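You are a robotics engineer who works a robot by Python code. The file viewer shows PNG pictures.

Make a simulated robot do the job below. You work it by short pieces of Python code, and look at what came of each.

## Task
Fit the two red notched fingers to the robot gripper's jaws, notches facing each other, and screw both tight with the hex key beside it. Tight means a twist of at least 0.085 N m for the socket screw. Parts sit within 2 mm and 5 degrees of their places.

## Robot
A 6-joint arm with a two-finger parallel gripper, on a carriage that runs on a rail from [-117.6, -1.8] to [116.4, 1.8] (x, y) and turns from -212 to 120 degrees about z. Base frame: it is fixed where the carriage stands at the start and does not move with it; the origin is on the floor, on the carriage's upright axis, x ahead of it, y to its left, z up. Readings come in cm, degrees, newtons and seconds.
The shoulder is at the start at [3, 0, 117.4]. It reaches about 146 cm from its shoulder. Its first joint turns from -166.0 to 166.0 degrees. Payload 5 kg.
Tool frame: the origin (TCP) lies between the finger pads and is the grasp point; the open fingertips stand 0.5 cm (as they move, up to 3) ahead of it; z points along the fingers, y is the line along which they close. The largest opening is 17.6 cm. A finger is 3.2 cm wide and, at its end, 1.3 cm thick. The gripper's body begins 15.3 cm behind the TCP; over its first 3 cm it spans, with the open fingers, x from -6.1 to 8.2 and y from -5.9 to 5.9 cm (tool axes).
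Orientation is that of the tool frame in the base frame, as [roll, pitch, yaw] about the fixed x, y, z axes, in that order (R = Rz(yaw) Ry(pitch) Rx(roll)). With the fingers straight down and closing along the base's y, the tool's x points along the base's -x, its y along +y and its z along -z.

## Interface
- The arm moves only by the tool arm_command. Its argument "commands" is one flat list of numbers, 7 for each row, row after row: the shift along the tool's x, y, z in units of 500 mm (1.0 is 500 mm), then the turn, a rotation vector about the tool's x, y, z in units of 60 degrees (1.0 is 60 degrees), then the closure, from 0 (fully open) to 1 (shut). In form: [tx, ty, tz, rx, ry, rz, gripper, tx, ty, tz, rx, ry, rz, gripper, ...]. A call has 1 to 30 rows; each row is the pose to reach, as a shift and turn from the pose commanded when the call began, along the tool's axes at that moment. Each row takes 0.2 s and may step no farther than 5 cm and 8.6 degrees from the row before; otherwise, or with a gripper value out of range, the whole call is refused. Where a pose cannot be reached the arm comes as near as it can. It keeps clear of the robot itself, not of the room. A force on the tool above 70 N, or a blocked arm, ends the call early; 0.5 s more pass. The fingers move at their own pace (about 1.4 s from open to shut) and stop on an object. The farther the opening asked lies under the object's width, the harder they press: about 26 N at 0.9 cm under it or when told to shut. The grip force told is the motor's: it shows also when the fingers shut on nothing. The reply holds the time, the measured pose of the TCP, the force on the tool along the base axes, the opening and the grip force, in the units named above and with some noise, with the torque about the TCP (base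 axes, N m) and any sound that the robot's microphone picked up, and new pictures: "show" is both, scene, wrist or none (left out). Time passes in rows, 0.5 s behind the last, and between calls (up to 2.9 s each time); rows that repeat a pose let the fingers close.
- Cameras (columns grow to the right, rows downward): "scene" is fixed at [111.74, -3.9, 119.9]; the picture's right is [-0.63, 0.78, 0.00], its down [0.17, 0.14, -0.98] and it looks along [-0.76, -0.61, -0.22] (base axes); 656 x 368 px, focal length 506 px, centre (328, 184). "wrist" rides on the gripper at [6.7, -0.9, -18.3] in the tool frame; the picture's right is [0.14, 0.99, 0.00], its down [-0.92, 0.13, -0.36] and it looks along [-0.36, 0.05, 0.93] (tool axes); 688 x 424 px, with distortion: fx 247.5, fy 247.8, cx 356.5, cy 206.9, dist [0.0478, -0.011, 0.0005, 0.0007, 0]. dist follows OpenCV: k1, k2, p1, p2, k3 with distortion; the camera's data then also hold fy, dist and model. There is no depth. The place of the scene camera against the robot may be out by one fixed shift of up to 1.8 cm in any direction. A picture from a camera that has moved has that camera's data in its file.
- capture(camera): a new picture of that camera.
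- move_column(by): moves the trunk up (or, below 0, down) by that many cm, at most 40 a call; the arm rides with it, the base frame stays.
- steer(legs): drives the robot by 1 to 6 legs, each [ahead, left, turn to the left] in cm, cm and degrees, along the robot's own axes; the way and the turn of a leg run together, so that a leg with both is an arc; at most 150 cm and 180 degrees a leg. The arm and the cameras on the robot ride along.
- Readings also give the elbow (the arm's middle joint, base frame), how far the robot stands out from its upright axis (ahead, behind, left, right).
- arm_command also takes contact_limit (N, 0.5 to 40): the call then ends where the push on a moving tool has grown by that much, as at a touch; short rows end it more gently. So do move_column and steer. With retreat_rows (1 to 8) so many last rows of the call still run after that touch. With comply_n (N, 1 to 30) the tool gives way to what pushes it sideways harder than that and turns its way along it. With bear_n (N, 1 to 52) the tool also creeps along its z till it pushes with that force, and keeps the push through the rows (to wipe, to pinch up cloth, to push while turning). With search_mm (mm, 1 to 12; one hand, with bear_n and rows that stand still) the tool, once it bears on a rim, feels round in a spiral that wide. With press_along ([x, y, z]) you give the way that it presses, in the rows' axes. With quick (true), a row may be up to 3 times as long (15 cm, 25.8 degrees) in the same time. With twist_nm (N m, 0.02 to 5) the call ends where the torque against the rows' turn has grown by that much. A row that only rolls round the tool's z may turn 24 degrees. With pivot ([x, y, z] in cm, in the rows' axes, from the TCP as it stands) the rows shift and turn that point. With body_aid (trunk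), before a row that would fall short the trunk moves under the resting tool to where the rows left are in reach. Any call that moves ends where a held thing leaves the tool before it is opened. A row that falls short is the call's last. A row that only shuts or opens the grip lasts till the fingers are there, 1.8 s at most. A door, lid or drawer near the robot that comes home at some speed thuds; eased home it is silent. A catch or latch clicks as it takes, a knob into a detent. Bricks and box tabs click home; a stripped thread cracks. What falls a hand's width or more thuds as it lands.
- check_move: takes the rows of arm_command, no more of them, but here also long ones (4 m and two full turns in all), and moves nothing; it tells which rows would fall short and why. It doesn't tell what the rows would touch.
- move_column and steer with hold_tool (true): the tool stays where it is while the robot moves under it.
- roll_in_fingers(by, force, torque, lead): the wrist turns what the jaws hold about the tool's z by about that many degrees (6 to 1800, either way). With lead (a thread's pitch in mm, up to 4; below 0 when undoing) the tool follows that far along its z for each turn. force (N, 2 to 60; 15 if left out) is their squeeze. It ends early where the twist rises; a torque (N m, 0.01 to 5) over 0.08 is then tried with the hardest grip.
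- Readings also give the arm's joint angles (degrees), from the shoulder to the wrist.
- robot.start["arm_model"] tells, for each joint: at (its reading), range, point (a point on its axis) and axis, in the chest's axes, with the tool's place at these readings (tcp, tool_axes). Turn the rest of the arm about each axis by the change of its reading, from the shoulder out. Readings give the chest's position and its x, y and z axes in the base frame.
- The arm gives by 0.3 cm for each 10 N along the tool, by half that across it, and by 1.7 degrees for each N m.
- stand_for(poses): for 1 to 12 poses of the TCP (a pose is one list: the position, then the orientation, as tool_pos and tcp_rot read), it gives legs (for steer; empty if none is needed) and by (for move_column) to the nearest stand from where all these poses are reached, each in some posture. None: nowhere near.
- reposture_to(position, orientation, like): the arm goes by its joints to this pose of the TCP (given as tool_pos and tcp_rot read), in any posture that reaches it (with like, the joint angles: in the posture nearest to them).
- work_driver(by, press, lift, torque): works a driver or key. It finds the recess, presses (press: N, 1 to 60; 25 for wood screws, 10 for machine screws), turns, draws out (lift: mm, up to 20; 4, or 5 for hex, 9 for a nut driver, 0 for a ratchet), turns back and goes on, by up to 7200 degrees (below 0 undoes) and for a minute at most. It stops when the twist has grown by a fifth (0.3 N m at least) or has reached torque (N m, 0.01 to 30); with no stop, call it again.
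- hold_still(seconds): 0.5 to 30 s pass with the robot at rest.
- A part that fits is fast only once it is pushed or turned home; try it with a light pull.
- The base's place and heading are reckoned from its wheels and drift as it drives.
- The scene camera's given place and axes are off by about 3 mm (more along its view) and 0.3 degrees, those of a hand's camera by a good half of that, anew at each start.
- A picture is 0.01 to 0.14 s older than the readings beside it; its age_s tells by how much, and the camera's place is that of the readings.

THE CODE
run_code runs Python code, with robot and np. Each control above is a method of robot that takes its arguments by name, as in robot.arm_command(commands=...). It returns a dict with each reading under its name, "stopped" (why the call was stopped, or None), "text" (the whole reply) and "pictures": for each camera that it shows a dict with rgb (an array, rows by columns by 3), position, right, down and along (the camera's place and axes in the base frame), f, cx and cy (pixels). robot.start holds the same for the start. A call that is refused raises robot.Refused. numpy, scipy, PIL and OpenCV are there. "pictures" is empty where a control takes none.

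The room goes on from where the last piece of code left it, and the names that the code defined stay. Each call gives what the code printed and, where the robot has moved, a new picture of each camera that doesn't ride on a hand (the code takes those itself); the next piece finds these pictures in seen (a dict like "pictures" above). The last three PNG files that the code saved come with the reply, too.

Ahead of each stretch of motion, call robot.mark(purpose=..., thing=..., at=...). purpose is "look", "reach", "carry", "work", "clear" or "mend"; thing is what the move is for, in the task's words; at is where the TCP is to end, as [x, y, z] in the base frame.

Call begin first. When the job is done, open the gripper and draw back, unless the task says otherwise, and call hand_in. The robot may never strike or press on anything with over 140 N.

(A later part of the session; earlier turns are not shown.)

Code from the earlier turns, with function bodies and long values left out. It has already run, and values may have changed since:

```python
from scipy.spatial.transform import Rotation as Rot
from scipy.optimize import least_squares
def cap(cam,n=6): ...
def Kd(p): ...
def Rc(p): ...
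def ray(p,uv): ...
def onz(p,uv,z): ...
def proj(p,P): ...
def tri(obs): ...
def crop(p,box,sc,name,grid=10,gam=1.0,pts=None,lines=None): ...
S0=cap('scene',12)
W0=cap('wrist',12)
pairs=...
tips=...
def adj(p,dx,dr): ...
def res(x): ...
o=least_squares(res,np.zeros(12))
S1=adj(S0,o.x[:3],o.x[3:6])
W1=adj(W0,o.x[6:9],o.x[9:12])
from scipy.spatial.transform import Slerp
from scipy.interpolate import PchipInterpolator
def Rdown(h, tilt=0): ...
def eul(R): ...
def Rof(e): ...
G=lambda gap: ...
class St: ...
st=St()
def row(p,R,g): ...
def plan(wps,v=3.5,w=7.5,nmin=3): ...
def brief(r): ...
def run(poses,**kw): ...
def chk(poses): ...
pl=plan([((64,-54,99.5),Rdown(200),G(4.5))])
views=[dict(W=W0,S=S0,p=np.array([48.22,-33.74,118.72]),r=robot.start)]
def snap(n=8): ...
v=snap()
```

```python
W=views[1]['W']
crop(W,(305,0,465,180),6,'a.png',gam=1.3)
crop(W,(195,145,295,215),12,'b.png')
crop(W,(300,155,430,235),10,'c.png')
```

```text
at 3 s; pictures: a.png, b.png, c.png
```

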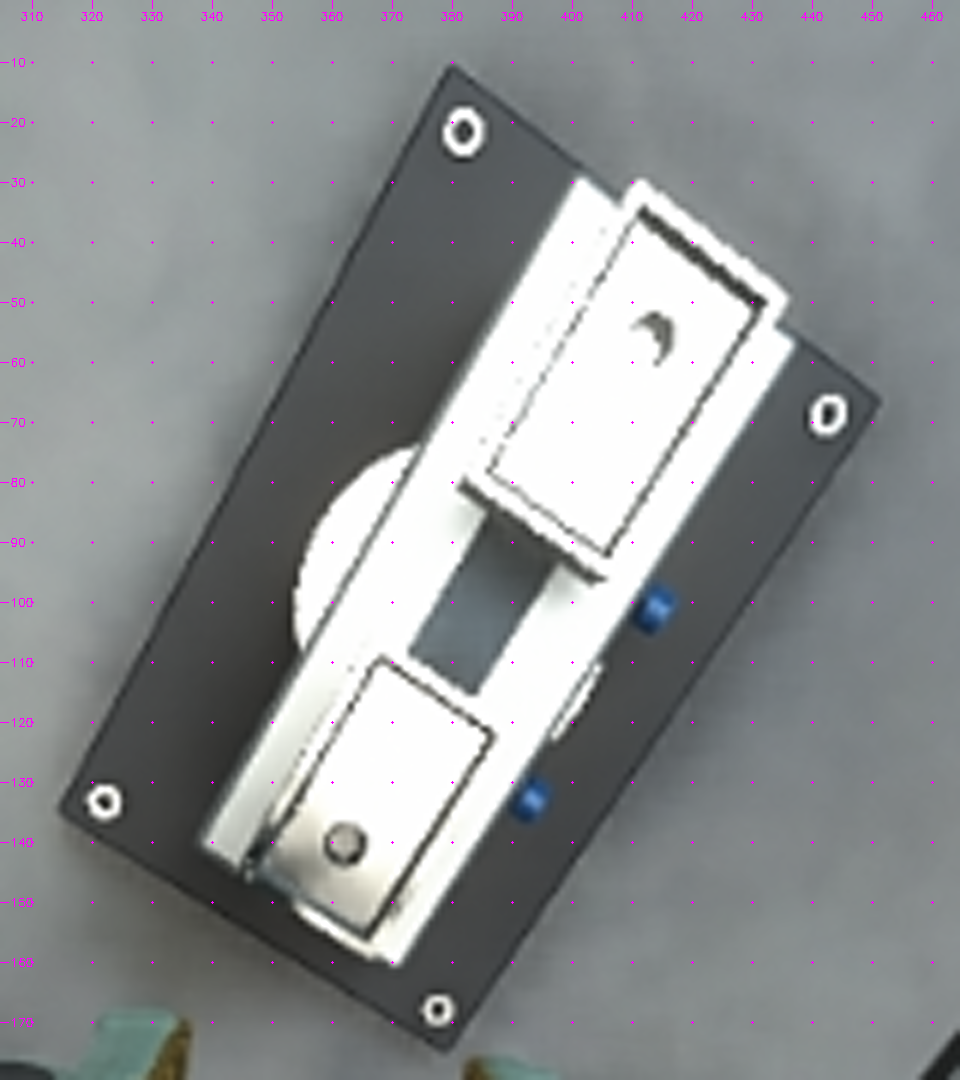

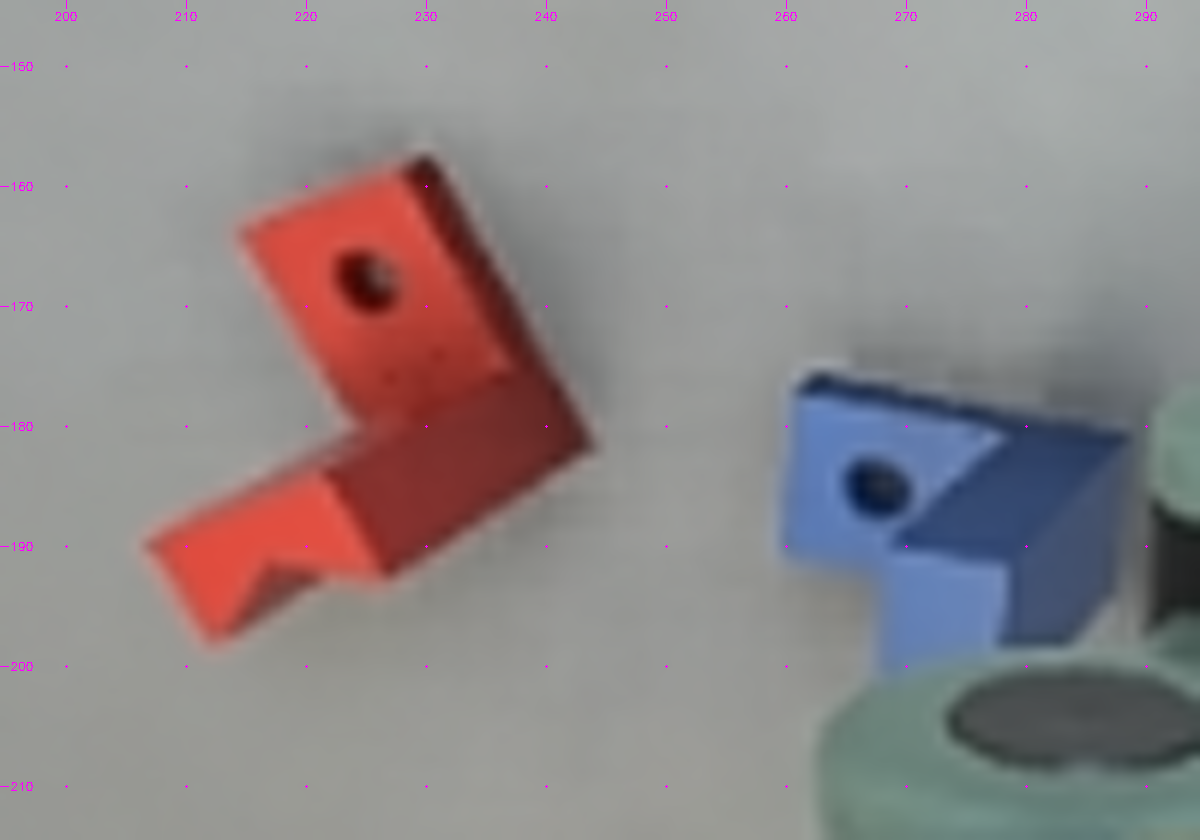

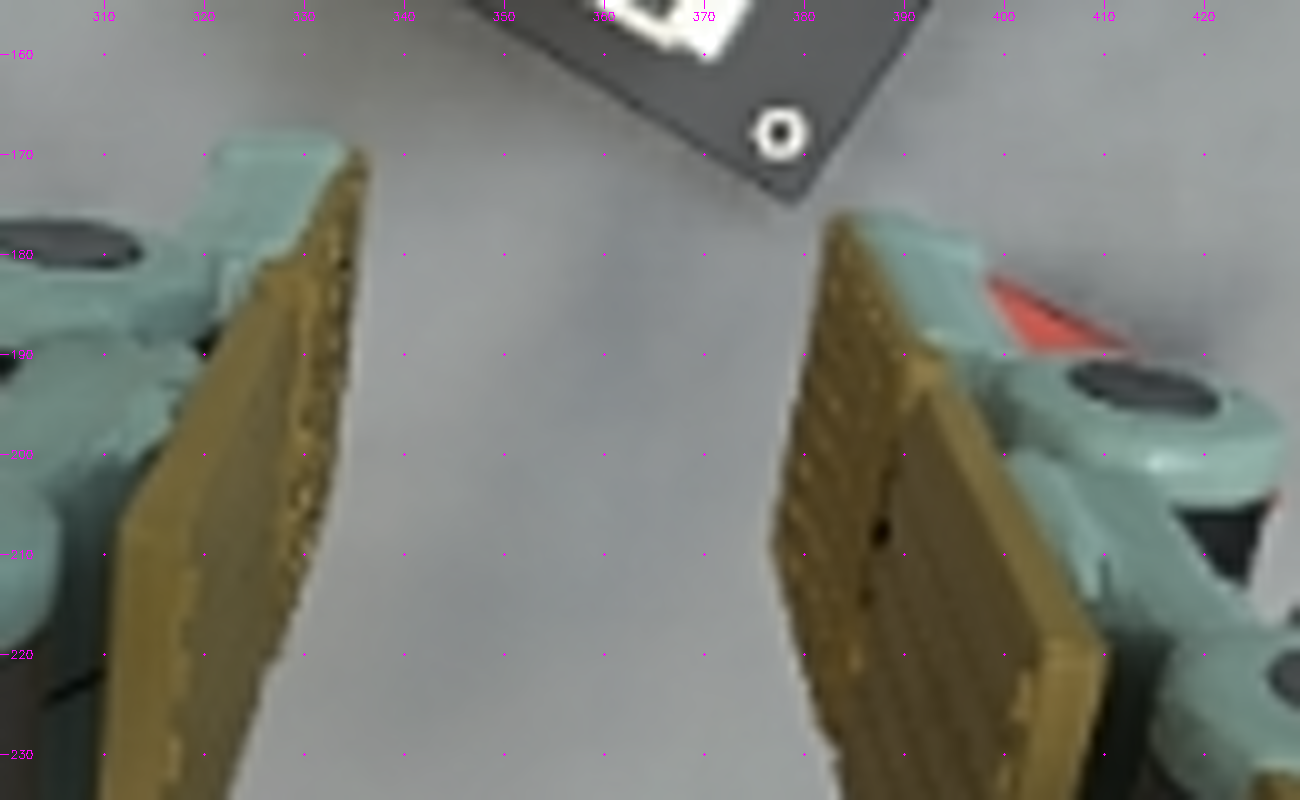

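```python
for v in views:
    R=Rof(v['r']['tcp_rot']); print(R.T@(v['W']['position']-v['r']['tool_pos']), Rot.from_matrix(R.T@Rc(v['W'])).as_rotvec(degrees=True))
def mount():
    t=np.mean([Rof(v['r']['tcp_rot']).T@(v['W']['position']-v['r']['tool_pos']) for v in views],0)
    M=Rot.from_matrix([Rof(v['r']['tcp_rot']).T@Rc(v['W']) for v in views]).mean().as_matrix()
    return t,M
MT,MR=mount()
OBS={}  # name -> {view or 'S': uv}
for k,(a,b) in pairs.items(): OBS[k]={'S':a,0:b}
def add(i,**kw):
    for k,uv in kw.items(): OBS.setdefault(k,{})[i]=uv
add('S',plate_scr_4=(241,292),jawR_hole=(271,249),redB_notch=(142.5,281.5),blue1_hole=(173.7,311.7),blue2_hole=(174.7,360.2),screwA_tip=(367.7,274.8))
add(0,plate_scr_3=(225.6,132.1),redB_notch=(191.5,248.8),blue2_hole=(266.5,265.2))
add(1,plate_scr_3=(381.9,21.6),plate_scr_far=(442.7,68.6),plate_scr_4=(322.1,133.3),plate_scr_near=(377.6,167.9),jawR_hole=(362.2,140.3),jawL_hole=(413.3,56),redB_notch=(217,191.5),blue1_hole=(267.7,185.2),screwA_head=(498.5,16.8))
TOBS=[] # (view, cam, tool point fn, uv)
CAL=dict(x=np.zeros(12),dv={})
def toolpose(i,dv=None):
    W=views[i]['W']; R=Rc(W)@MR.T; p=W['position']-R@MT
    d=CAL['dv'].get(i,np.zeros(6)) if dv is None else dv
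    return p+d[:3],Rot.from_rotvec(np.radians(d[3:])).as_matrix()@R
def camW(i,x=None,dv=None):
    x=CAL['x'] if x is None else x
    p,R=toolpose(i,dv); q=dict(views[i]['W']); q['position']=p+R@(MT+x[6:9])
    M=R@Rot.from_rotvec(np.radians(x[9:12])).as_matrix()@MR
    q['right'],q['down'],q['along']=M.T; return q
def camS(i=0,x=None):
    x=CAL['x'] if x is None else x
    return adj(views[i]['S'],x[:3],x[3:6])
def camT(i):
    x=CAL['x']; q=dict(views[i]['W']); q['position']=MT+x[6:9]
    q['right'],q['down'],q['along']=(Rot.from_rotvec(np.radians(x[9:12])).as_matrix()@MR).T; return q
TOBS=[(0,'S',(-1.6,-8.8,.5),(388.5,70.5)),(0,'S',(1.6,-8.8,.5),(400.5,70.7)),(0,'S',(-1.6,8.8,.5),(517.7,71)),
(0,'W',(1.6,-8.8,.5),(243.7,164.5)),(0,'W',(-1.6,-8.8,.5),(245,204)),(0,'W',(1.6,8.8,.5),(471.5,194.7)),(0,'W',(-1.6,8.8,.5),(459.3,231)),
(1,'W',(1.6,-2,2.9),(336.7,169.5)),(1,'W',(1.6,2,2.9),(382.5,175.7)),(1,'W',(-1.6,2,2.9),(376.6,209.5)),
(1,'S',(-1.6,-2,2.9),(242,231.5)),(1,'S',(1.6,-2,2.9),(251.7,226.5)),(1,'S',(-1.6,2,2.9),(270.7,233.7))]
def BA(verbose=True):
    names=[k for k in OBS if len(OBS[k])>=2]; vs=sorted({i for k in names for i in OBS[k] if i!='S'}|{t[0] for t in TOBS})
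    X0=[tri([((camS() if i=='S' else camW(i)),uv) for i,uv in OBS[k].items()])[0] for k in names]
    def f(z,det=False):
        x=z[:12]; dv={i:z[12+6*j:18+6*j] for j,i in enumerate(vs)}; X=z[12+6*len(vs):].reshape(-1,3)
        C={i:camW(i,x,dv[i]) for i in vs}; C['S']=camS(0,x); r=[]
        for i in C:
            js=[j for j,k in enumerate(names) if i in OBS[k]]
            if js: r+=list(((proj(C[i],X[js])-np.array([OBS[names[j]][i] for j in js]))/.35).ravel())
        for i,c,P,uv in TOBS:
            p,R=toolpose(i,dv[i]); e=proj(C['S' if c=='S' else i],p+R@np.array(P))[0]-uv; r+=list(e/.7)
            if det: print('tip',i,c,P,e.round(1))
        r+=list(x[:3]/1.2)+list(x[3:6]/.3)+list(x[6:9]/.2)+list(x[9:12]/.2)
        for i in vs: r+=list(dv[i][:3]/.025)+list(dv[i][3:]/.06)
        if det:
            for j,k in enumerate(names): print(k,X[j],{i:tuple((proj(C[i],X[j])[0]-uv).round(1).tolist()) for i,uv in OBS[k].items()})
        return np.array(r)
    z0=np.r_[CAL['x'],np.concatenate([CAL['dv'].get(i,np.zeros(6)) for i in vs]),np.ravel(X0)]
    o=least_squares(f,z0,loss='soft_l1',f_scale=1.5); z=o.x
    CAL['x']=z[:12]; CAL['dv']={i:z[12+6*j:18+6*j] for j,i in enumerate(vs)}
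    print('cost',o.cost,'cal',z[:12])
    if verbose: f(z,True); print(CAL['dv'])
    return dict(zip(names,z[12+6*len(vs):].reshape(-1,3)))
PT=BA()
crop(views[1]['W'],(475,0,525,40),16,'a.png',grid=5)
```

```text
[  6.558  -0.792 -18.22 ] [-17.434 -15.024  81.038]
[  6.666  -0.784 -18.093] [-17.42  -15.274  81.092]
cost 13.1358811037551 cal [-1.024 -0.268 -1.444  0.309 -0.184 -0.028 -0.019 -0.142  0.008  0.084 -0.23   0.04 ]
tip 0 S (-1.6, -8.8, 0.5) [ 0.1 -0.2]
tip 0 S (1.6, -8.8, 0.5) [ 0.2 -0.4]
tip 0 S (-1.6, 8.8, 0.5) [-0.5 -0. ]
tip 0 W (1.6, -8.8, 0.5) [ 0.5 -0.3]
tip 0 W (-1.6, -8.8, 0.5) [ 0.3 -0.3]
tip 0 W (1.6, 8.8, 0.5) [-0.6  0.1]
tip 0 W (-1.6, 8.8, 0.5) [-0.2 -0. ]
tip 1 W (1.6, -2, 2.9) [-0.   0.1]
tip 1 W (1.6, 2, 2.9) [-0.1  0.1]
tip 1 W (-1.6, 2, 2.9) [-0.3  0.1]
tip 1 S (-1.6, -2, 2.9) [0.8 0.1]
tip 1 S (1.6, -2, 2.9) [ 0.1 -1.6]
tip 1 S (-1.6, 2, 2.9) [-0.7  0.1]
plate_scr_far [ 49.525 -51.548  85.04 ] {'S': (0.2, -0.1), 0: (0.0, 0.0), 1: (-0.1, -0.0)}
plate_scr_near [ 62.873 -51.321  85.027] {'S': (-0.3, -0.0), 0: (0.1, -0.0), 1: (0.2, -0.0)}
key_short [ 31.335 -53.616  84.132] {'S': (0.0, 0.0), 0: (-0.0, 0.0)}
key_long [ 38.817 -47.426  84.012] {'S': (0.1, 0.0), 0: (-0.1, 0.0)}
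key_bend [ 30.414 -50.535  84.094] {'S': (-0.3, -0.1), 0: (0.2, -0.1)}
screwA_head [ 43.153 -49.83   85.797] {'S': (-0.1, 0.4), 0: (-0.5, 0.2), 1: (0.3, 0.0)}
screwB_tip [ 29.01  -62.573  83.874] {'S': (-0.1, -0.0), 0: (0.1, -0.0)}
yel_hole [ 35.665 -62.458  85.403] {'S': (-0.1, -0.0), 0: (0.1, -0.0)}
jawL_hole [ 52.085 -55.677  92.151] {'S': (0.3, 0.1), 0: (-0.2, 0.2), 1: (-0.0, -0.0)}
redA_hole [ 64.001 -46.726  84.761] {'S': (0.0, 0.0), 0: (-0.0, 0.0)}
blueport1 [ 54.167 -52.529  87.165] {'S': (-0.1, -0.0), 0: (0.1, -0.1)}
blueport2 [ 58.163 -52.406  87.246] {'S': (-0.1, -0.1), 0: (0.2, -0.1)}
redA_notch [ 63.806 -44.628  89.005] {'S': (0.1, 0.0), 0: (-0.1, 0.0)}
yel_c [ 33.447 -61.077  85.233] {'S': (0.2, 0.1), 0: (-0.2, 0.1)}
plate_scr_4 [ 63.028 -59.706  84.975] {'S': (-0.1, -0.0), 1: (0.0, -0.0)}
jawR_hole [ 60.44  -55.572  92.176] {'S': (-0.0, 0.0), 1: (0.0, -0.0)}
redB_notch [ 75.105 -66.671  88.883] {'S': (0.0, 0.1), 0: (-0.2, -0.0), 1: (0.1, 0.1)}
blue1_hole [ 73.037 -62.62   84.697] {'S': (0.1, 0.0), 1: (-0.1, 0.0)}
blue2_hole [ 80.319 -51.853  84.816] {'S': (0.0, 0.0), 0: (-0.1, 0.0)}
plate_scr_3 [ 49.649 -59.899  85.09 ] {0: (0.2, 0.2), 1: (-0.0, -0.1)}
{0: array([ 0.011, -0.003, -0.002, -0.016, -0.043,  0.011]), 1: array([-0.01 ,  0.003,  0.002,  0.006,  0.028,  0.005])}
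at 3 s; pictures: a.png
```

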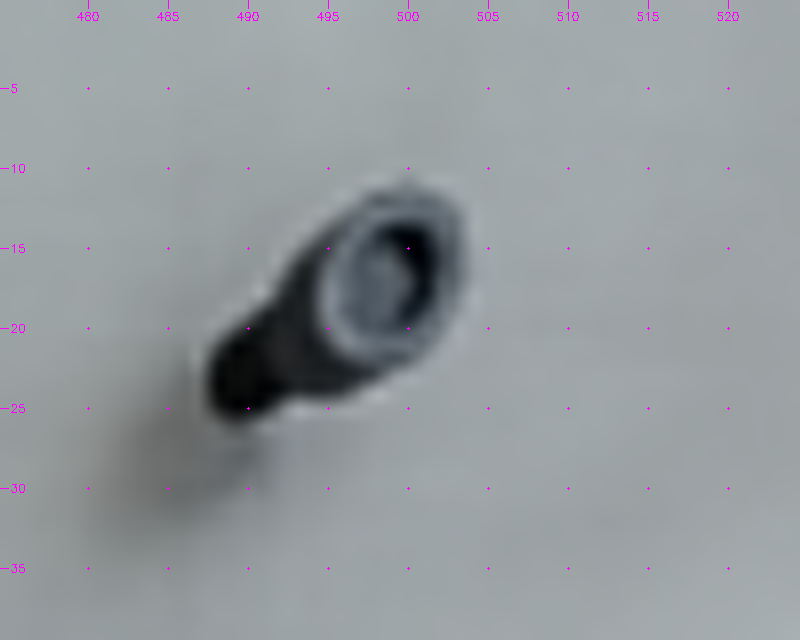

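```python
def fpts(d):
    a,b,c,w,t,H,n=d; h=w/2
    P={'hole':(0,0,t),'notch':(-c+n,0,H)}
    for s,sg in (('l',1),('r',-1)):
        P['ft'+s]=(a,sg*h,t);P['fb'+s]=(a,sg*h,0);P['in'+s]=(-b,sg*h,t);P['tb'+s]=(-b,sg*h,H);P['tf'+s]=(-c,sg*h,H);P['bf'+s]=(-c,sg*h,0)
    return {k:np.array(v,float) for k,v in P.items()}
Rz=lambda h:Rot.from_euler('z',h,degrees=True).as_matrix()
FE=[('ftl','ftr'),('fbl','fbr'),('inl','inr'),('tbl','tbr'),('bfl','bfr'),('tfl','notch'),('tfr','notch')]+[(a+s,b+s) for s in 'lr' for a,b in [('ft','fb'),('ft','in'),('in','tb'),('tb','tf'),('tf','bf'),('bf','fb')]]
oB=[(1,'hole',(225,167.9)),(1,'ftl',(214.2,164)),(1,'ftr',(227.8,158.5)),(1,'fbr',(230.3,157.2)),(1,'inr',(236.8,175)),(1,'bfr',(244.3,181.6)),(1,'tbr',(221.3,183.5)),(1,'tbl',(206.5,189.8)),(1,'tfl',(212.3,198.7)),(1,'tfr',(226.7,192.7)),(1,'notch',(217,191.5)),
('S','bfl',(137.5,315.5)),('S','bfr',(151.5,314)),('S','tfl',(134.7,283.5)),('S','tbr',(150,278.7))]
oA=[('S','hole',(299.6,321.7)),('S','bfl',(310.5,334.7)),('S','bfr',(319.3,328.7)),('S','fbl',(289.7,327.7)),('S','ftl',(289.6,322.6)),('S','tbl',(303.5,297.7)),('S','tbr',(312.3,292.5)),('S','tfr',(319.7,294.7)),('S','tfl',(310.3,300.3)),('S','ftr',(298.5,317.2)),
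(0,'hole',(290.4,206.9)),(0,'ftl',(286,210.7)),(0,'ftr',(285.8,202.7)),(0,'tbl',(292.5,219)),(0,'tfl',(297.5,219.3)),(0,'bfr',(302.5,202.2))]
def cam(i): return camS() if i=='S' else camW(i)
def f(z):
    P=fpts(z[:7]); r=[]
    for ob,q in ((oB,z[7:11]),(oA,z[11:15])):
        for i,k,uv in ob: r+=list(proj(cam(i),q[:3]+Rz(q[3])@P[k])[0]-uv)
    return np.array(r)
o=least_squares(f,[.9,1.3,2.5,2,.7,5,.4,73.6,-68.2,84,228,64,-46.7,84,275]); print(o.x,np.abs(o.fun).max()); FD=o.x[:7]; qB=o.x[7:11]; qA=o.x[11:15]
for uv in [(411.2,33.7),(432.7,49.7),(406,92.8),(385.6,78.3),(368,108.8),(387.2,122),(365.8,156.3),(346.5,143.8)]: print(onz(camW(1),uv,92.4))
print('head',[onz(camW(1),uv,85.9) for uv in [(500,11),(498,22.5),(494.2,18),(503.7,15.5)]])
def fl(c,p,R): 
    P=fpts(FD); return [tuple(proj(c,[p+R@P[a],p+R@P[b]])) for a,b in FE]
crop(W,(195,145,295,215),12,'b.png',lines=fl(camW(1),qB[:3],Rz(qB[3])))
crop(views[1]['S'],(245,220,335,275),14,'a.png')
```

```text
[  0.955   1.412   2.591   1.985   0.695   4.961   0.536  73.885 -68.335  83.966 233.728  63.991 -46.729  84.069 274.745] 0.7080015319376969
[ 50.982 -56.823  92.4  ]
[ 50.903 -54.564  92.4  ]
[ 54.766 -54.492  92.4  ]
[ 54.81  -56.744  92.4  ]
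[ 57.743 -56.687  92.4  ]
[ 57.726 -54.494  92.4  ]
[ 61.532 -54.435  92.4  ]
[ 61.537 -56.717  92.4  ]
head [array([ 42.793, -50.101,  85.9  ]), array([ 43.586, -49.573,  85.9  ]), array([ 43.517, -50.18 ,  85.9  ]), array([ 42.863, -49.508,  85.9  ])]
at 3 s; pictures: b.png, a.png
```

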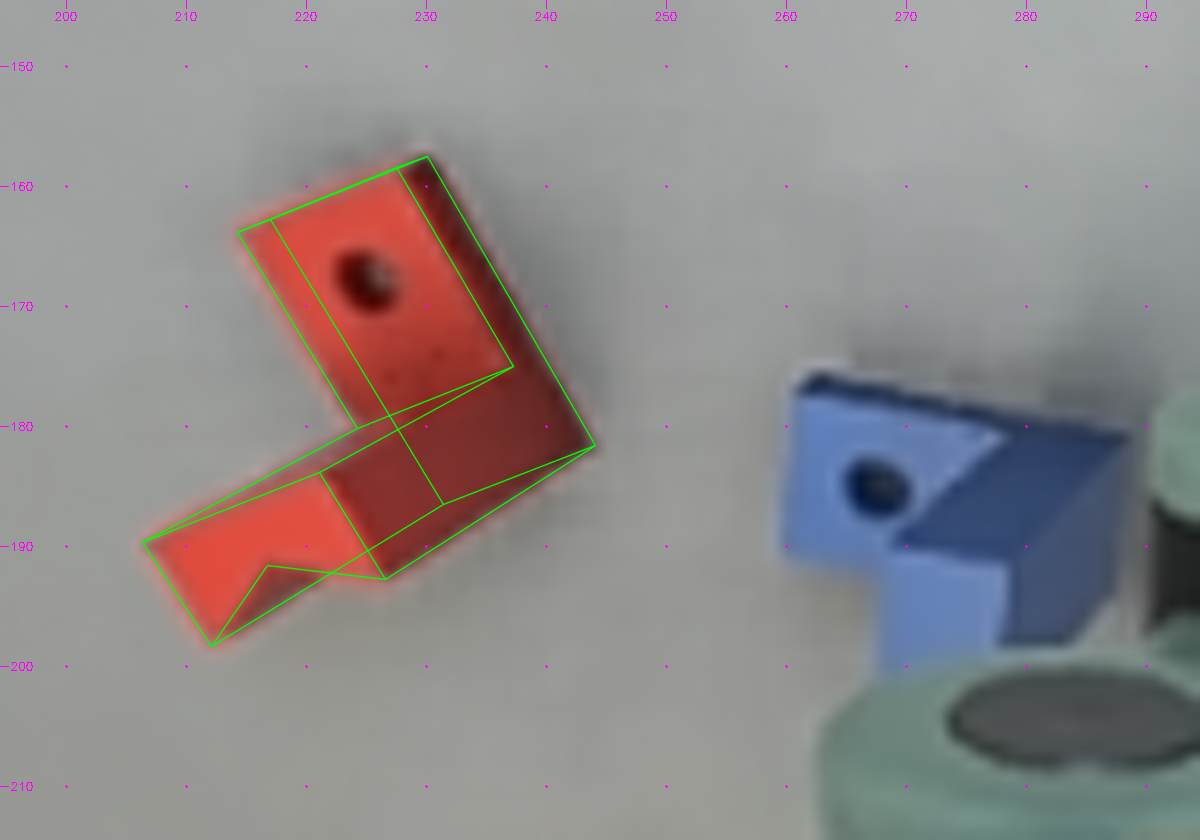

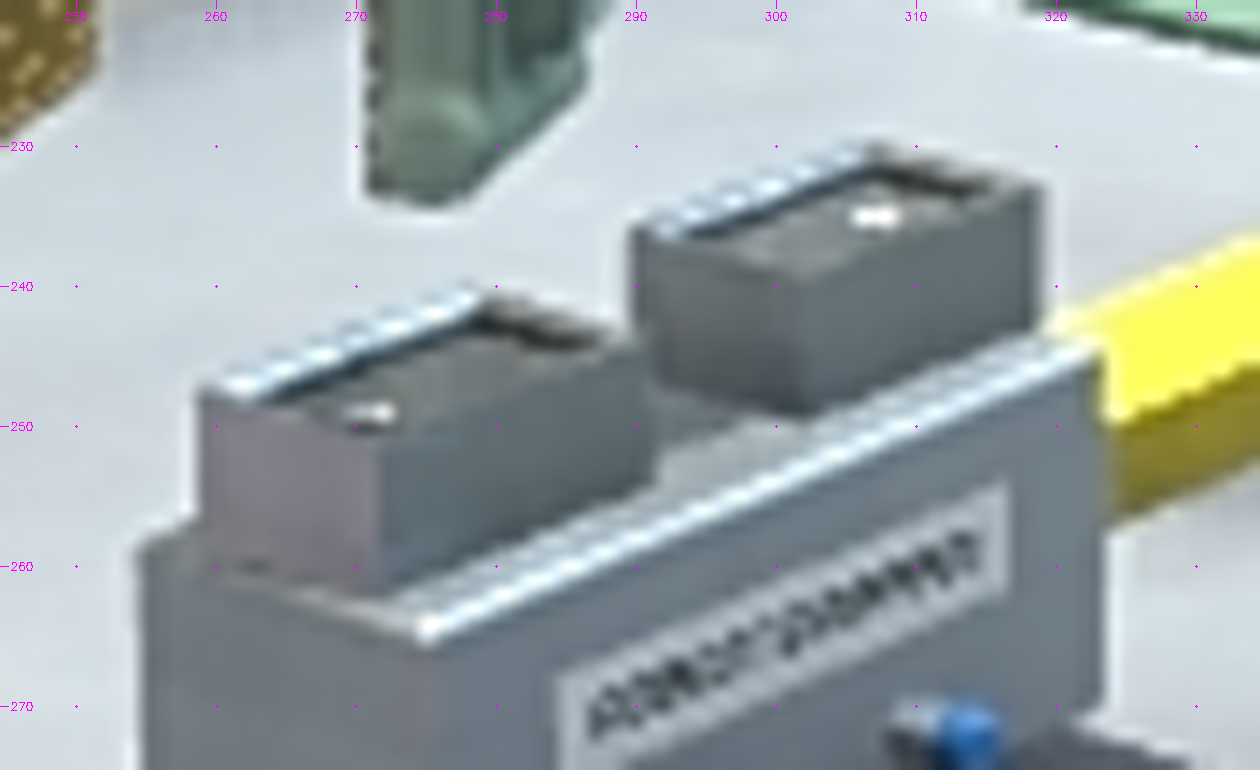

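```python
FD=np.array([1.0,1.4,2.6,2.0,.7,5.0,.53])
gB=qB[:3]+Rz(qB[3])@np.array([-2,0,0])
r=run(plan([((gB[0]-1.5,gB[1]+1.8,95.5),Rdown(230),G(4.0)),((gB[0],gB[1],93.3),Rdown(233.7),G(4.0))]))
v=snap(); i=len(views)-1
print(toolpose(i)[0],eul(toolpose(i)[1]),st.p)
crop(v['W'],(0,0,688,424),2,'a.png',grid=50)
crop(v['W'],(310,130,410,220),11,'b.png',lines=fl(camW(i),qB[:3],Rz(qB[3])))
crop(v['S'],(90,200,230,330),7,'c.png')
```

```text
{'stopped': None, 'time_s': 5.0, 'tool_pos': [75.2, -67.08, 93.42], 'tcp_rot': [179.7, 0.0, -126.0], 'contact_force': [0.6, 0.3, 0.5], 'ft_torque': [-0.08, 0.04, 0.0], 'finger_gap': 3.99, 'grasp_force': 0.1, 'joint angles': [42.9, 57.1, 0.0, 66.6, 0.0, 56.6, -96.9]}
   joints allow a turn about the tool's z of : [270.0, -70.0]
view 2
[ 75.166 -67.042  93.439] [ 179.719    0.009 -125.973] [ 75.068 -66.722  93.3  ]
at 5 s; pictures: scene, a.png, b.png, c.png
```

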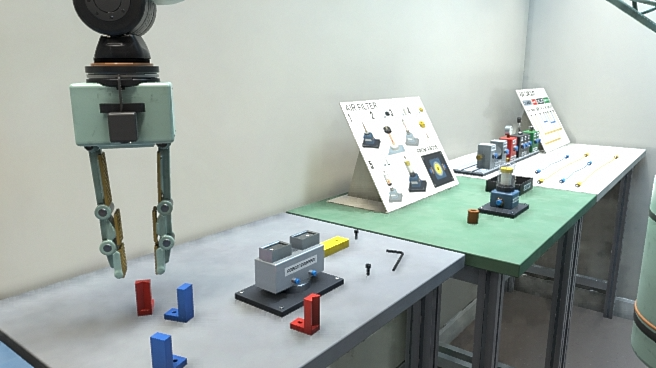

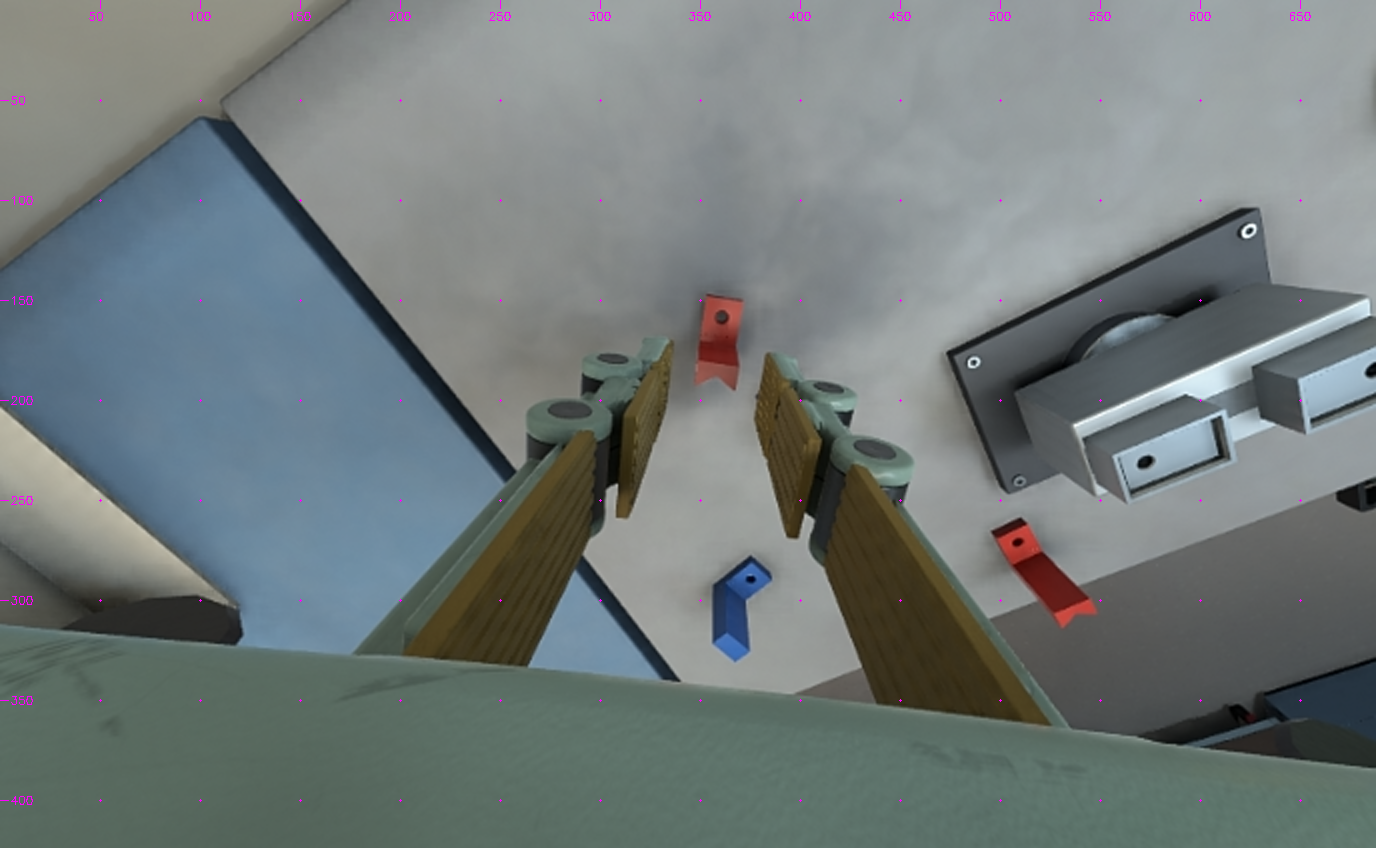

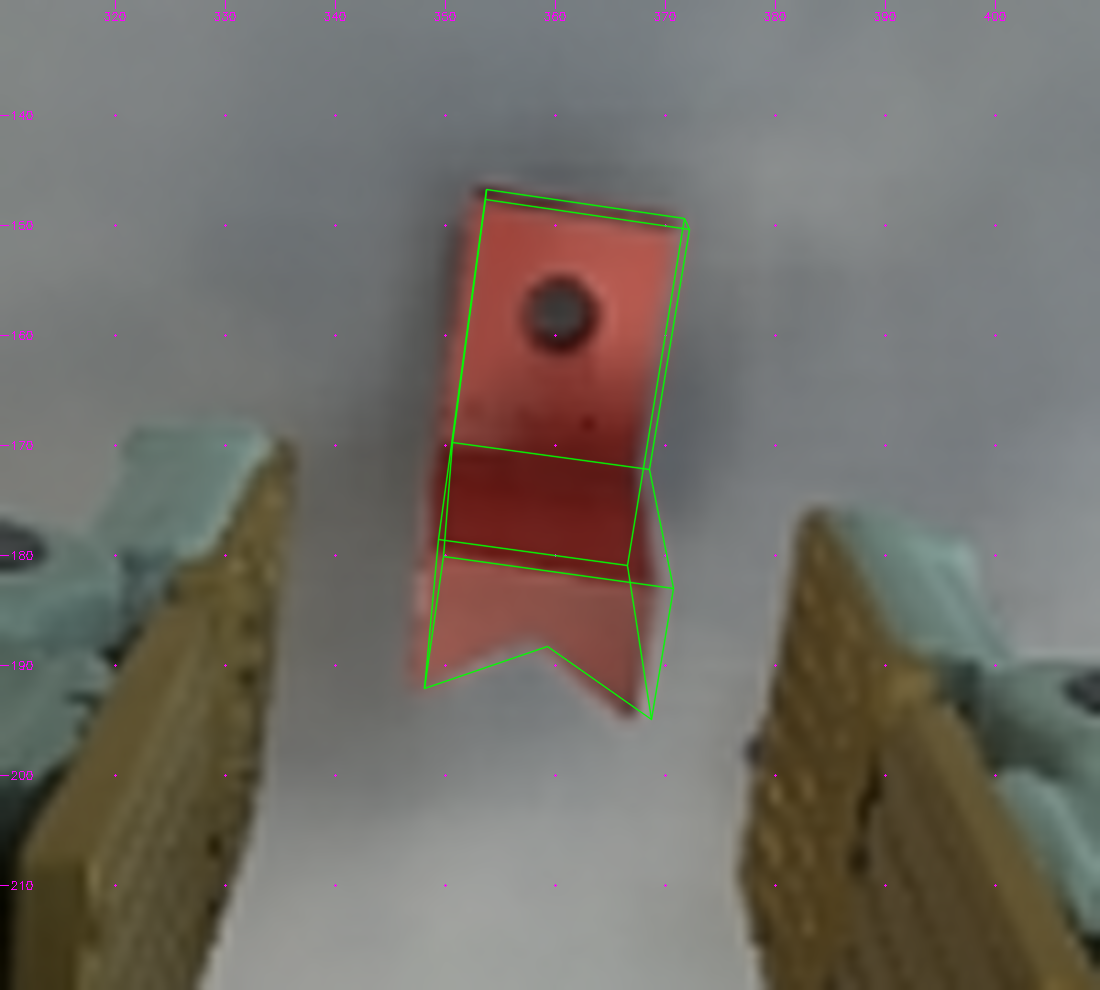

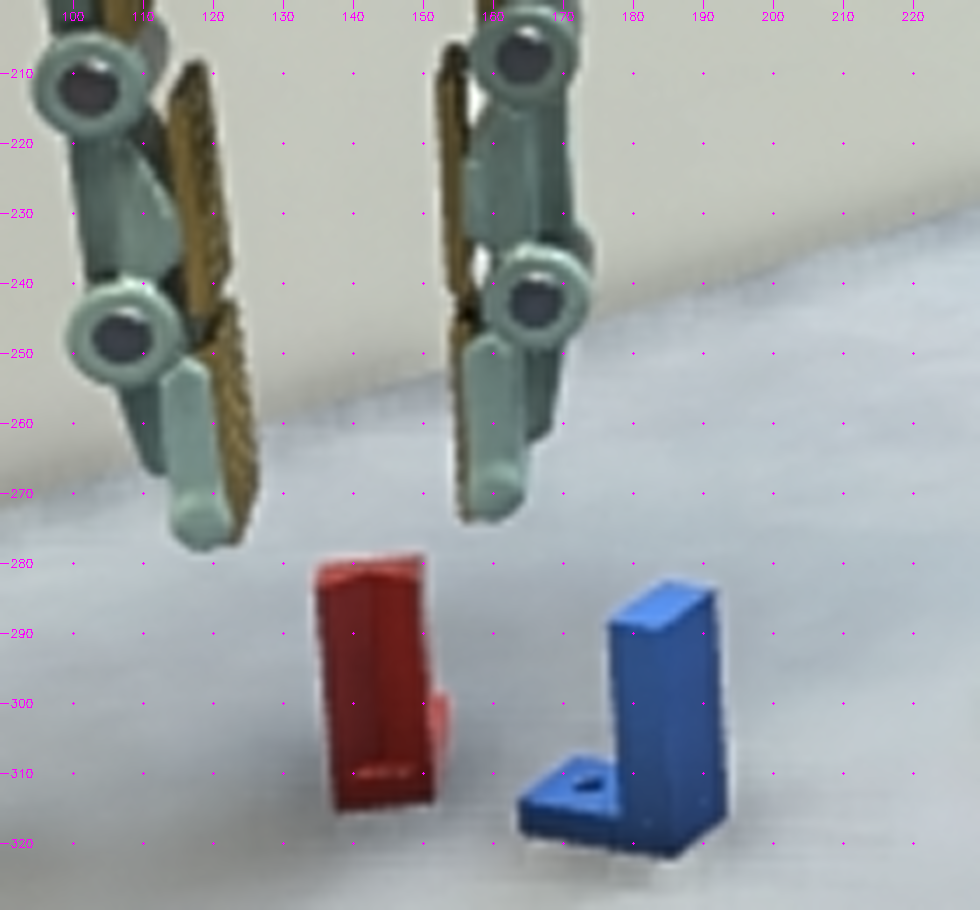

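```python
W=views[2]['W']
crop(W,(465,95,688,260),6,'a.png',pts=proj(camW(2),[PT[k] for k in ['plate_scr_3','plate_scr_4','plate_scr_near','jawR_hole','jawL_hole']]))
crop(W,(485,250,560,320),13,'b.png',lines=fl(camW(2),qA[:3],Rz(qA[3])))
crop(W,(535,190,625,260),13,'c.png')
print(st.last['text'])
```

```text
time_s: 5.0
tool_pos: [75.2, -67.08, 93.42]
tcp_rot: [179.7, 0.0, -126.0]
contact_force: [0.6, 0.3, 0.5]
ft_torque: [-0.08, 0.04, 0.0]
finger_gap: 3.99
grasp_force: 0.1
joint angles: [42.9, 57.1, 0.0, 66.6, 0.0, 56.6, -96.9]
elbow: [44.55, -38.64, 149.01]
joints allow a turn about the tool's z of: [270.0, -70.0]
trunk travel left (down, up): [-14.1, 20.9]
robot x, y, heading: [0.11, -0.17, -0.0]
stands out: [139.6, 140.8, 34.0, 75.3]
chest position: [-0.01, 0.0, 117.45]
chest axes: [[1.0, 0.0001, 0.0], [-0.0001, 1.0, -0.0002], [0.0, 0.0002, 1.0]]
at 5 s; pictures: a.png, b.png, c.png
```

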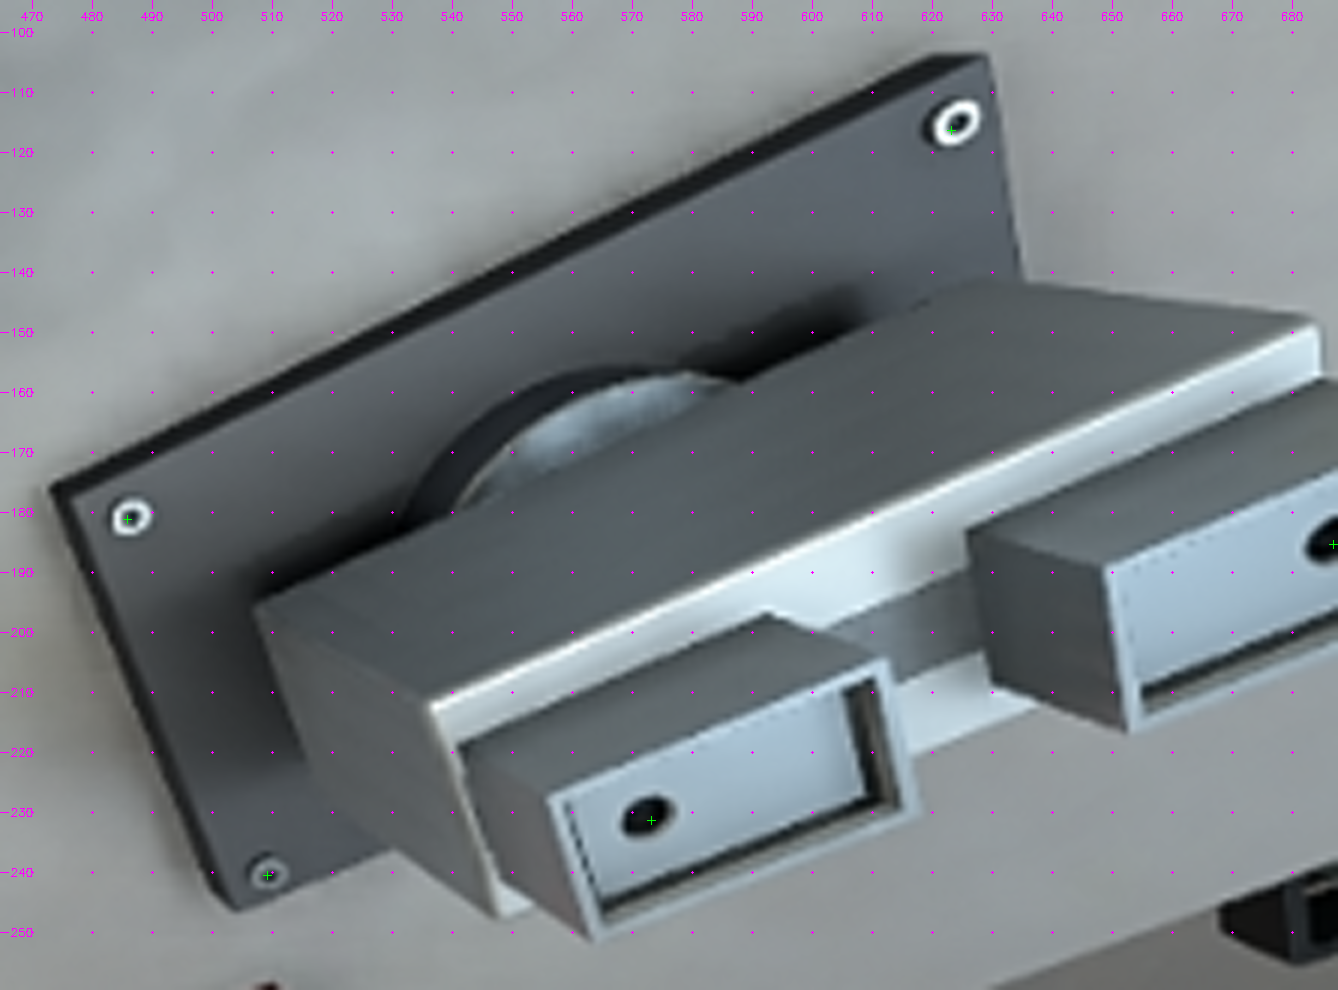

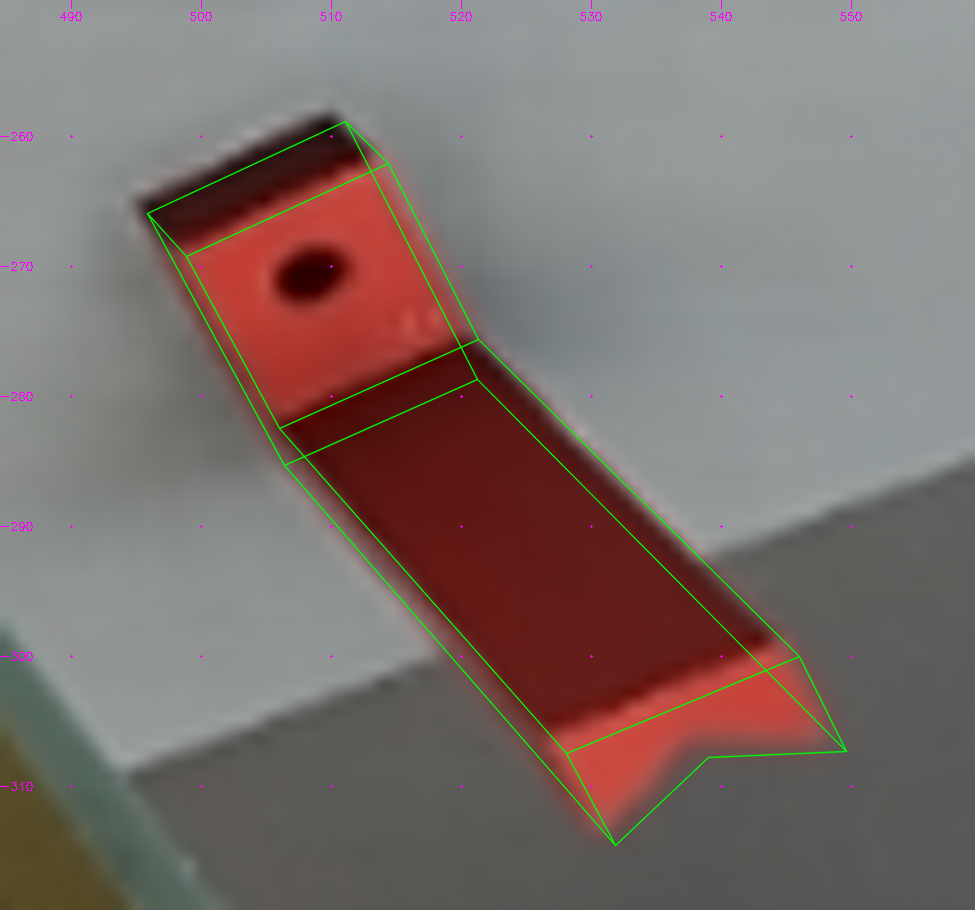

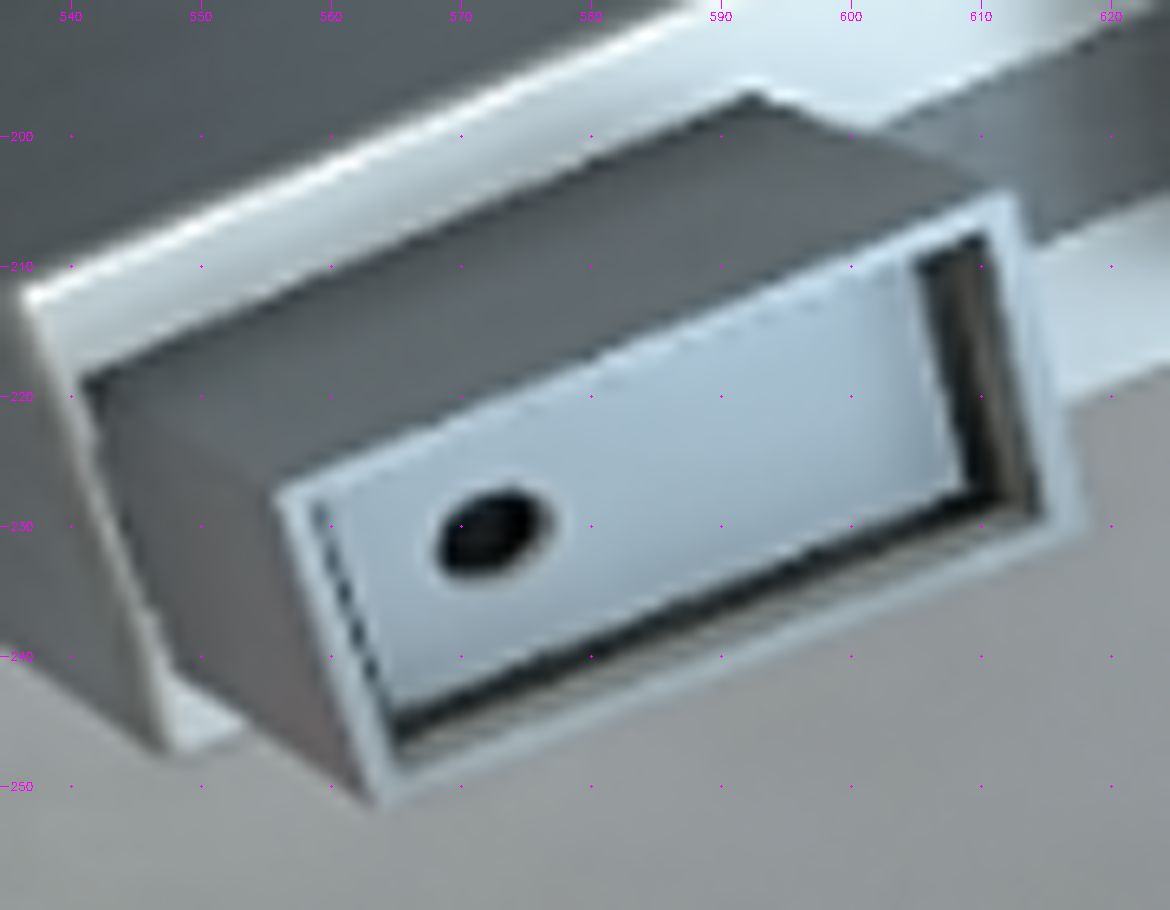

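```python
import inspect
add(2,plate_scr_3=(624.2,115),plate_scr_4=(486.6,180.7),plate_scr_near=(509.4,240.2),jawR_hole=(572.5,230.7),redA_hole=(508.5,270.6),redA_notch=(537.5,306.3),redB_hole=(360.5,158.1),redB_notch=(357.7,187.7),
 jR_oy_in=(612.5,203.8),jR_py_in=(618.3,230.3),jR_py_out=(563.2,251.7),jR_oy_out=(555.5,227.3),pR1=(610.3,207.2),pR2=(615,229.5),pR3=(565,249.2),pR4=(558.3,228),jL_oy_in=(648.5,189),jL_py_in=(653,217))
add(1,redB_hole=(225,167.9),pR1=(368,108.6),pR2=(387.4,122),pR3=(365.8,156.5),pR4=(346.3,143.8),jL_oy_in=(381.7,78.8),jL_py_in=(406,96))
add('S',jR_oy_out=(258.7,247.3),jR_py_out=(271.7,250.7),jL_oy_in=(289.4,236))
SIG=[.06,.1]
def BA(verbose=True):
    names=[k for k in OBS if len(OBS[k])>=2]; vs=sorted({i for k in names for i in OBS[k] if i!='S'}|{t[0] for t in TOBS})
    X0=[tri([(cam(i),uv) for i,uv in OBS[k].items()])[0] for k in names]
    def f(z,det=False):
        x=z[:12]; dv={i:z[12+6*j:18+6*j] for j,i in enumerate(vs)}; X=z[12+6*len(vs):].reshape(-1,3)
        C={i:camW(i,x,dv[i]) for i in vs}; C['S']=camS(0,x); r=[]
        for i in C:
            js=[j for j,k in enumerate(names) if i in OBS[k]]
            if js: r+=list(((proj(C[i],X[js])-np.array([OBS[names[j]][i] for j in js]))/.35).ravel())
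        for i,c,P,uv in TOBS:
            p,R=toolpose(i,dv[i]); e=proj(C['S' if c=='S' else i],p+R@np.array(P))[0]-uv; r+=list(e/.7)
            if det and np.abs(e).max()>.8: print('tip',i,c,P,e.round(1))
        r+=list(x[:3]/1.2)+list(x[3:6]/.3)+list(x[6:9]/.2)+list(x[9:12]/.2)
        for i in vs: r+=list(dv[i][:3]/SIG[0])+list(dv[i][3:]/SIG[1])
        if det:
            for j,k in enumerate(names):
                e={i:tuple((proj(C[i],X[j])[0]-uv).round(1).tolist()) for i,uv in OBS[k].items()}
                print(k,X[j],{i:a for i,a in e.items() if np.abs(a).max()>.55})
        return np.array(r)
    z0=np.r_[CAL['x'],np.concatenate([CAL['dv'].get(i,np.zeros(6)) for i in vs]),np.ravel(X0)]
    o=least_squares(f,z0,loss='soft_l1',f_scale=1.5,max_nfev=15); z=o.x
    CAL['x']=z[:12]; CAL['dv'].update({i:z[12+6*j:18+6*j] for j,i in enumerate(vs)})
    print('cost',o.cost,'cal',z[:12])
    if verbose: f(z,True); [print(k,v) for k,v in CAL['dv'].items()]
    return dict(zip(names,z[12+6*len(vs):].reshape(-1,3)))
PT=BA()
oB+=[(2,'hole',(360.5,158.1)),(2,'notch',(357.7,187.7)),(2,'ftl',(352.5,147.5)),(2,'ftr',(371.3,150.2)),(2,'tfl',(346.7,191.8)),(2,'tfr',(367.3,195)),(2,'tbr',(369.2,182.7)),(2,'tbl',(348.3,179.8))]
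oA+=[(2,'hole',(508.5,270.6)),(2,'notch',(537.5,306.3)),(2,'fbl',(494.8,265.2)),(2,'fbr',(510.3,258.1)),(2,'tbl',(526.5,306)),(2,'tbr',(544.3,299)),(2,'tfl',(530.5,313.3)),(2,'tfr',(548.3,306.2))]
def fitfinger(ob,q0):
    P=fpts(FD)
    o=least_squares(lambda q:np.concatenate([proj(cam(i),q[:3]+Rz(q[3])@P[k])[0]-uv for i,k,uv in ob]),q0); print('fit',o.x,np.abs(o.fun).max()); return o.x
qB=fitfinger(oB,qB); qA=fitfinger(oA,qA)
p,R=toolpose(2); gB=qB[:3]+Rz(qB[3])@np.array([-2,0,0]); print(p,eul(R),gB)
```

```text
cost 24.674041709490517 cal [-0.809 -0.336 -1.804  0.077  0.018 -0.135 -0.01  -0.086 -0.016  0.21  -0.234  0.064]
tip 1 S (-1.6, -2, 2.9) [ 1.1 -0.1]
tip 1 S (1.6, -2, 2.9) [ 0.4 -1.8]
plate_scr_far [ 49.539 -51.615  85.101] {}
plate_scr_near [ 62.879 -51.38   85.085] {}
key_short [ 31.371 -53.656  84.267] {}
key_long [ 38.84  -47.493  84.085] {}
key_bend [ 30.451 -50.581  84.217] {}
screwA_head [ 43.171 -49.896  85.867] {}
screwB_tip [ 29.058 -62.582  84.066] {}
yel_hole [ 35.695 -62.483  85.562] {}
jawL_hole [ 52.095 -55.722  92.216] {}
redA_hole [ 64.051 -46.829  84.738] {}
blueport1 [ 54.19  -52.605  87.206] {}
blueport2 [ 58.19  -52.487  87.275] {}
redA_notch [ 63.847 -44.747  88.934] {}
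yel_c [ 33.482 -61.101  85.394] {}
plate_scr_4 [ 63.009 -59.756  85.086] {}
jawR_hole [ 60.458 -55.624  92.187] {}
redB_notch [ 75.157 -66.732  88.933] {}
blue1_hole [ 73.067 -62.679  84.746] {}
blue2_hole [ 80.37  -51.939  84.804] {}
plate_scr_3 [ 49.655 -59.969  85.176] {}
redB_hole [ 73.927 -68.389  84.723] {}
jR_py_out [ 61.764 -54.255  92.572] {}
jR_oy_out [ 61.796 -56.899  92.542] {}
pR1 [ 57.723 -56.751  92.556] {}
pR2 [ 57.719 -54.535  92.582] {}
pR3 [ 61.568 -54.451  92.551] {}
pR4 [ 61.588 -56.741  92.518] {}
jL_oy_in [ 55.03  -57.042  92.567] {}
jL_py_in [ 55.004 -54.387  92.605] {}
0 [ 0.037 -0.011 -0.024 -0.026 -0.043  0.029]
1 [ 0.005 -0.022  0.041 -0.029  0.07   0.052]
2 [-0.041  0.036 -0.011  0.052 -0.066 -0.036]
fit [ 73.936 -68.385  83.998 233.713] 0.6417373045315173
fit [ 64.029 -46.836  84.    274.454] 0.5516308105454186
[ 75.125 -67.006  93.428] [ 179.742    0.089 -126.009] [ 75.12  -66.773  83.998]
at 5 s; pictures: none, as the robot has not moved
```

```python
def sync(i=-1):
    i=len(views)-1 if i<0 else i
    st.p,st.R=toolpose(i)
sync()
tgt=(gB[0],gB[1],89.5); Rg=Rdown(qB[3])
pl=plan([(tgt,Rg,G(3.0))],v=1.5)+[(tgt,Rg,G(3.0)),(tgt,Rg,G(0.9))]
r=run(pl)
v=snap(); i=len(views)-1
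print(toolpose(i)[0],eul(toolpose(i)[1]),st.p)
crop(v['W'],(310,130,410,230),10,'b.png',lines=fl(camW(i),qB[:3],Rz(qB[3])))
crop(v['S'],(90,220,230,340),7,'c.png')
```

```text
{'stopped': None, 'time_s': 7.1, 'tool_pos': [75.12, -66.5, 89.32], 'tcp_rot': [-179.8, -0.2, -126.3], 'contact_force': [0.0, 1.0, 0.0], 'ft_torque': [0.02, 0.0, 0.0], 'finger_gap': 1.98, 'grasp_force': 26.0, 'joint angles': [42.7, 58.5, 0.0, 68.7, -0.2, 52.5, -96.2]}
   mean force : [0.3, -0.22, -0.09]
   joints allow a turn about the tool's z of : [260.0, -70.0]
view 3
[ 75.18  -66.501  89.366] [-179.671   -0.116 -126.384] [ 75.12  -66.773  89.5  ]
at 7 s; pictures: scene, b.png, c.png
```

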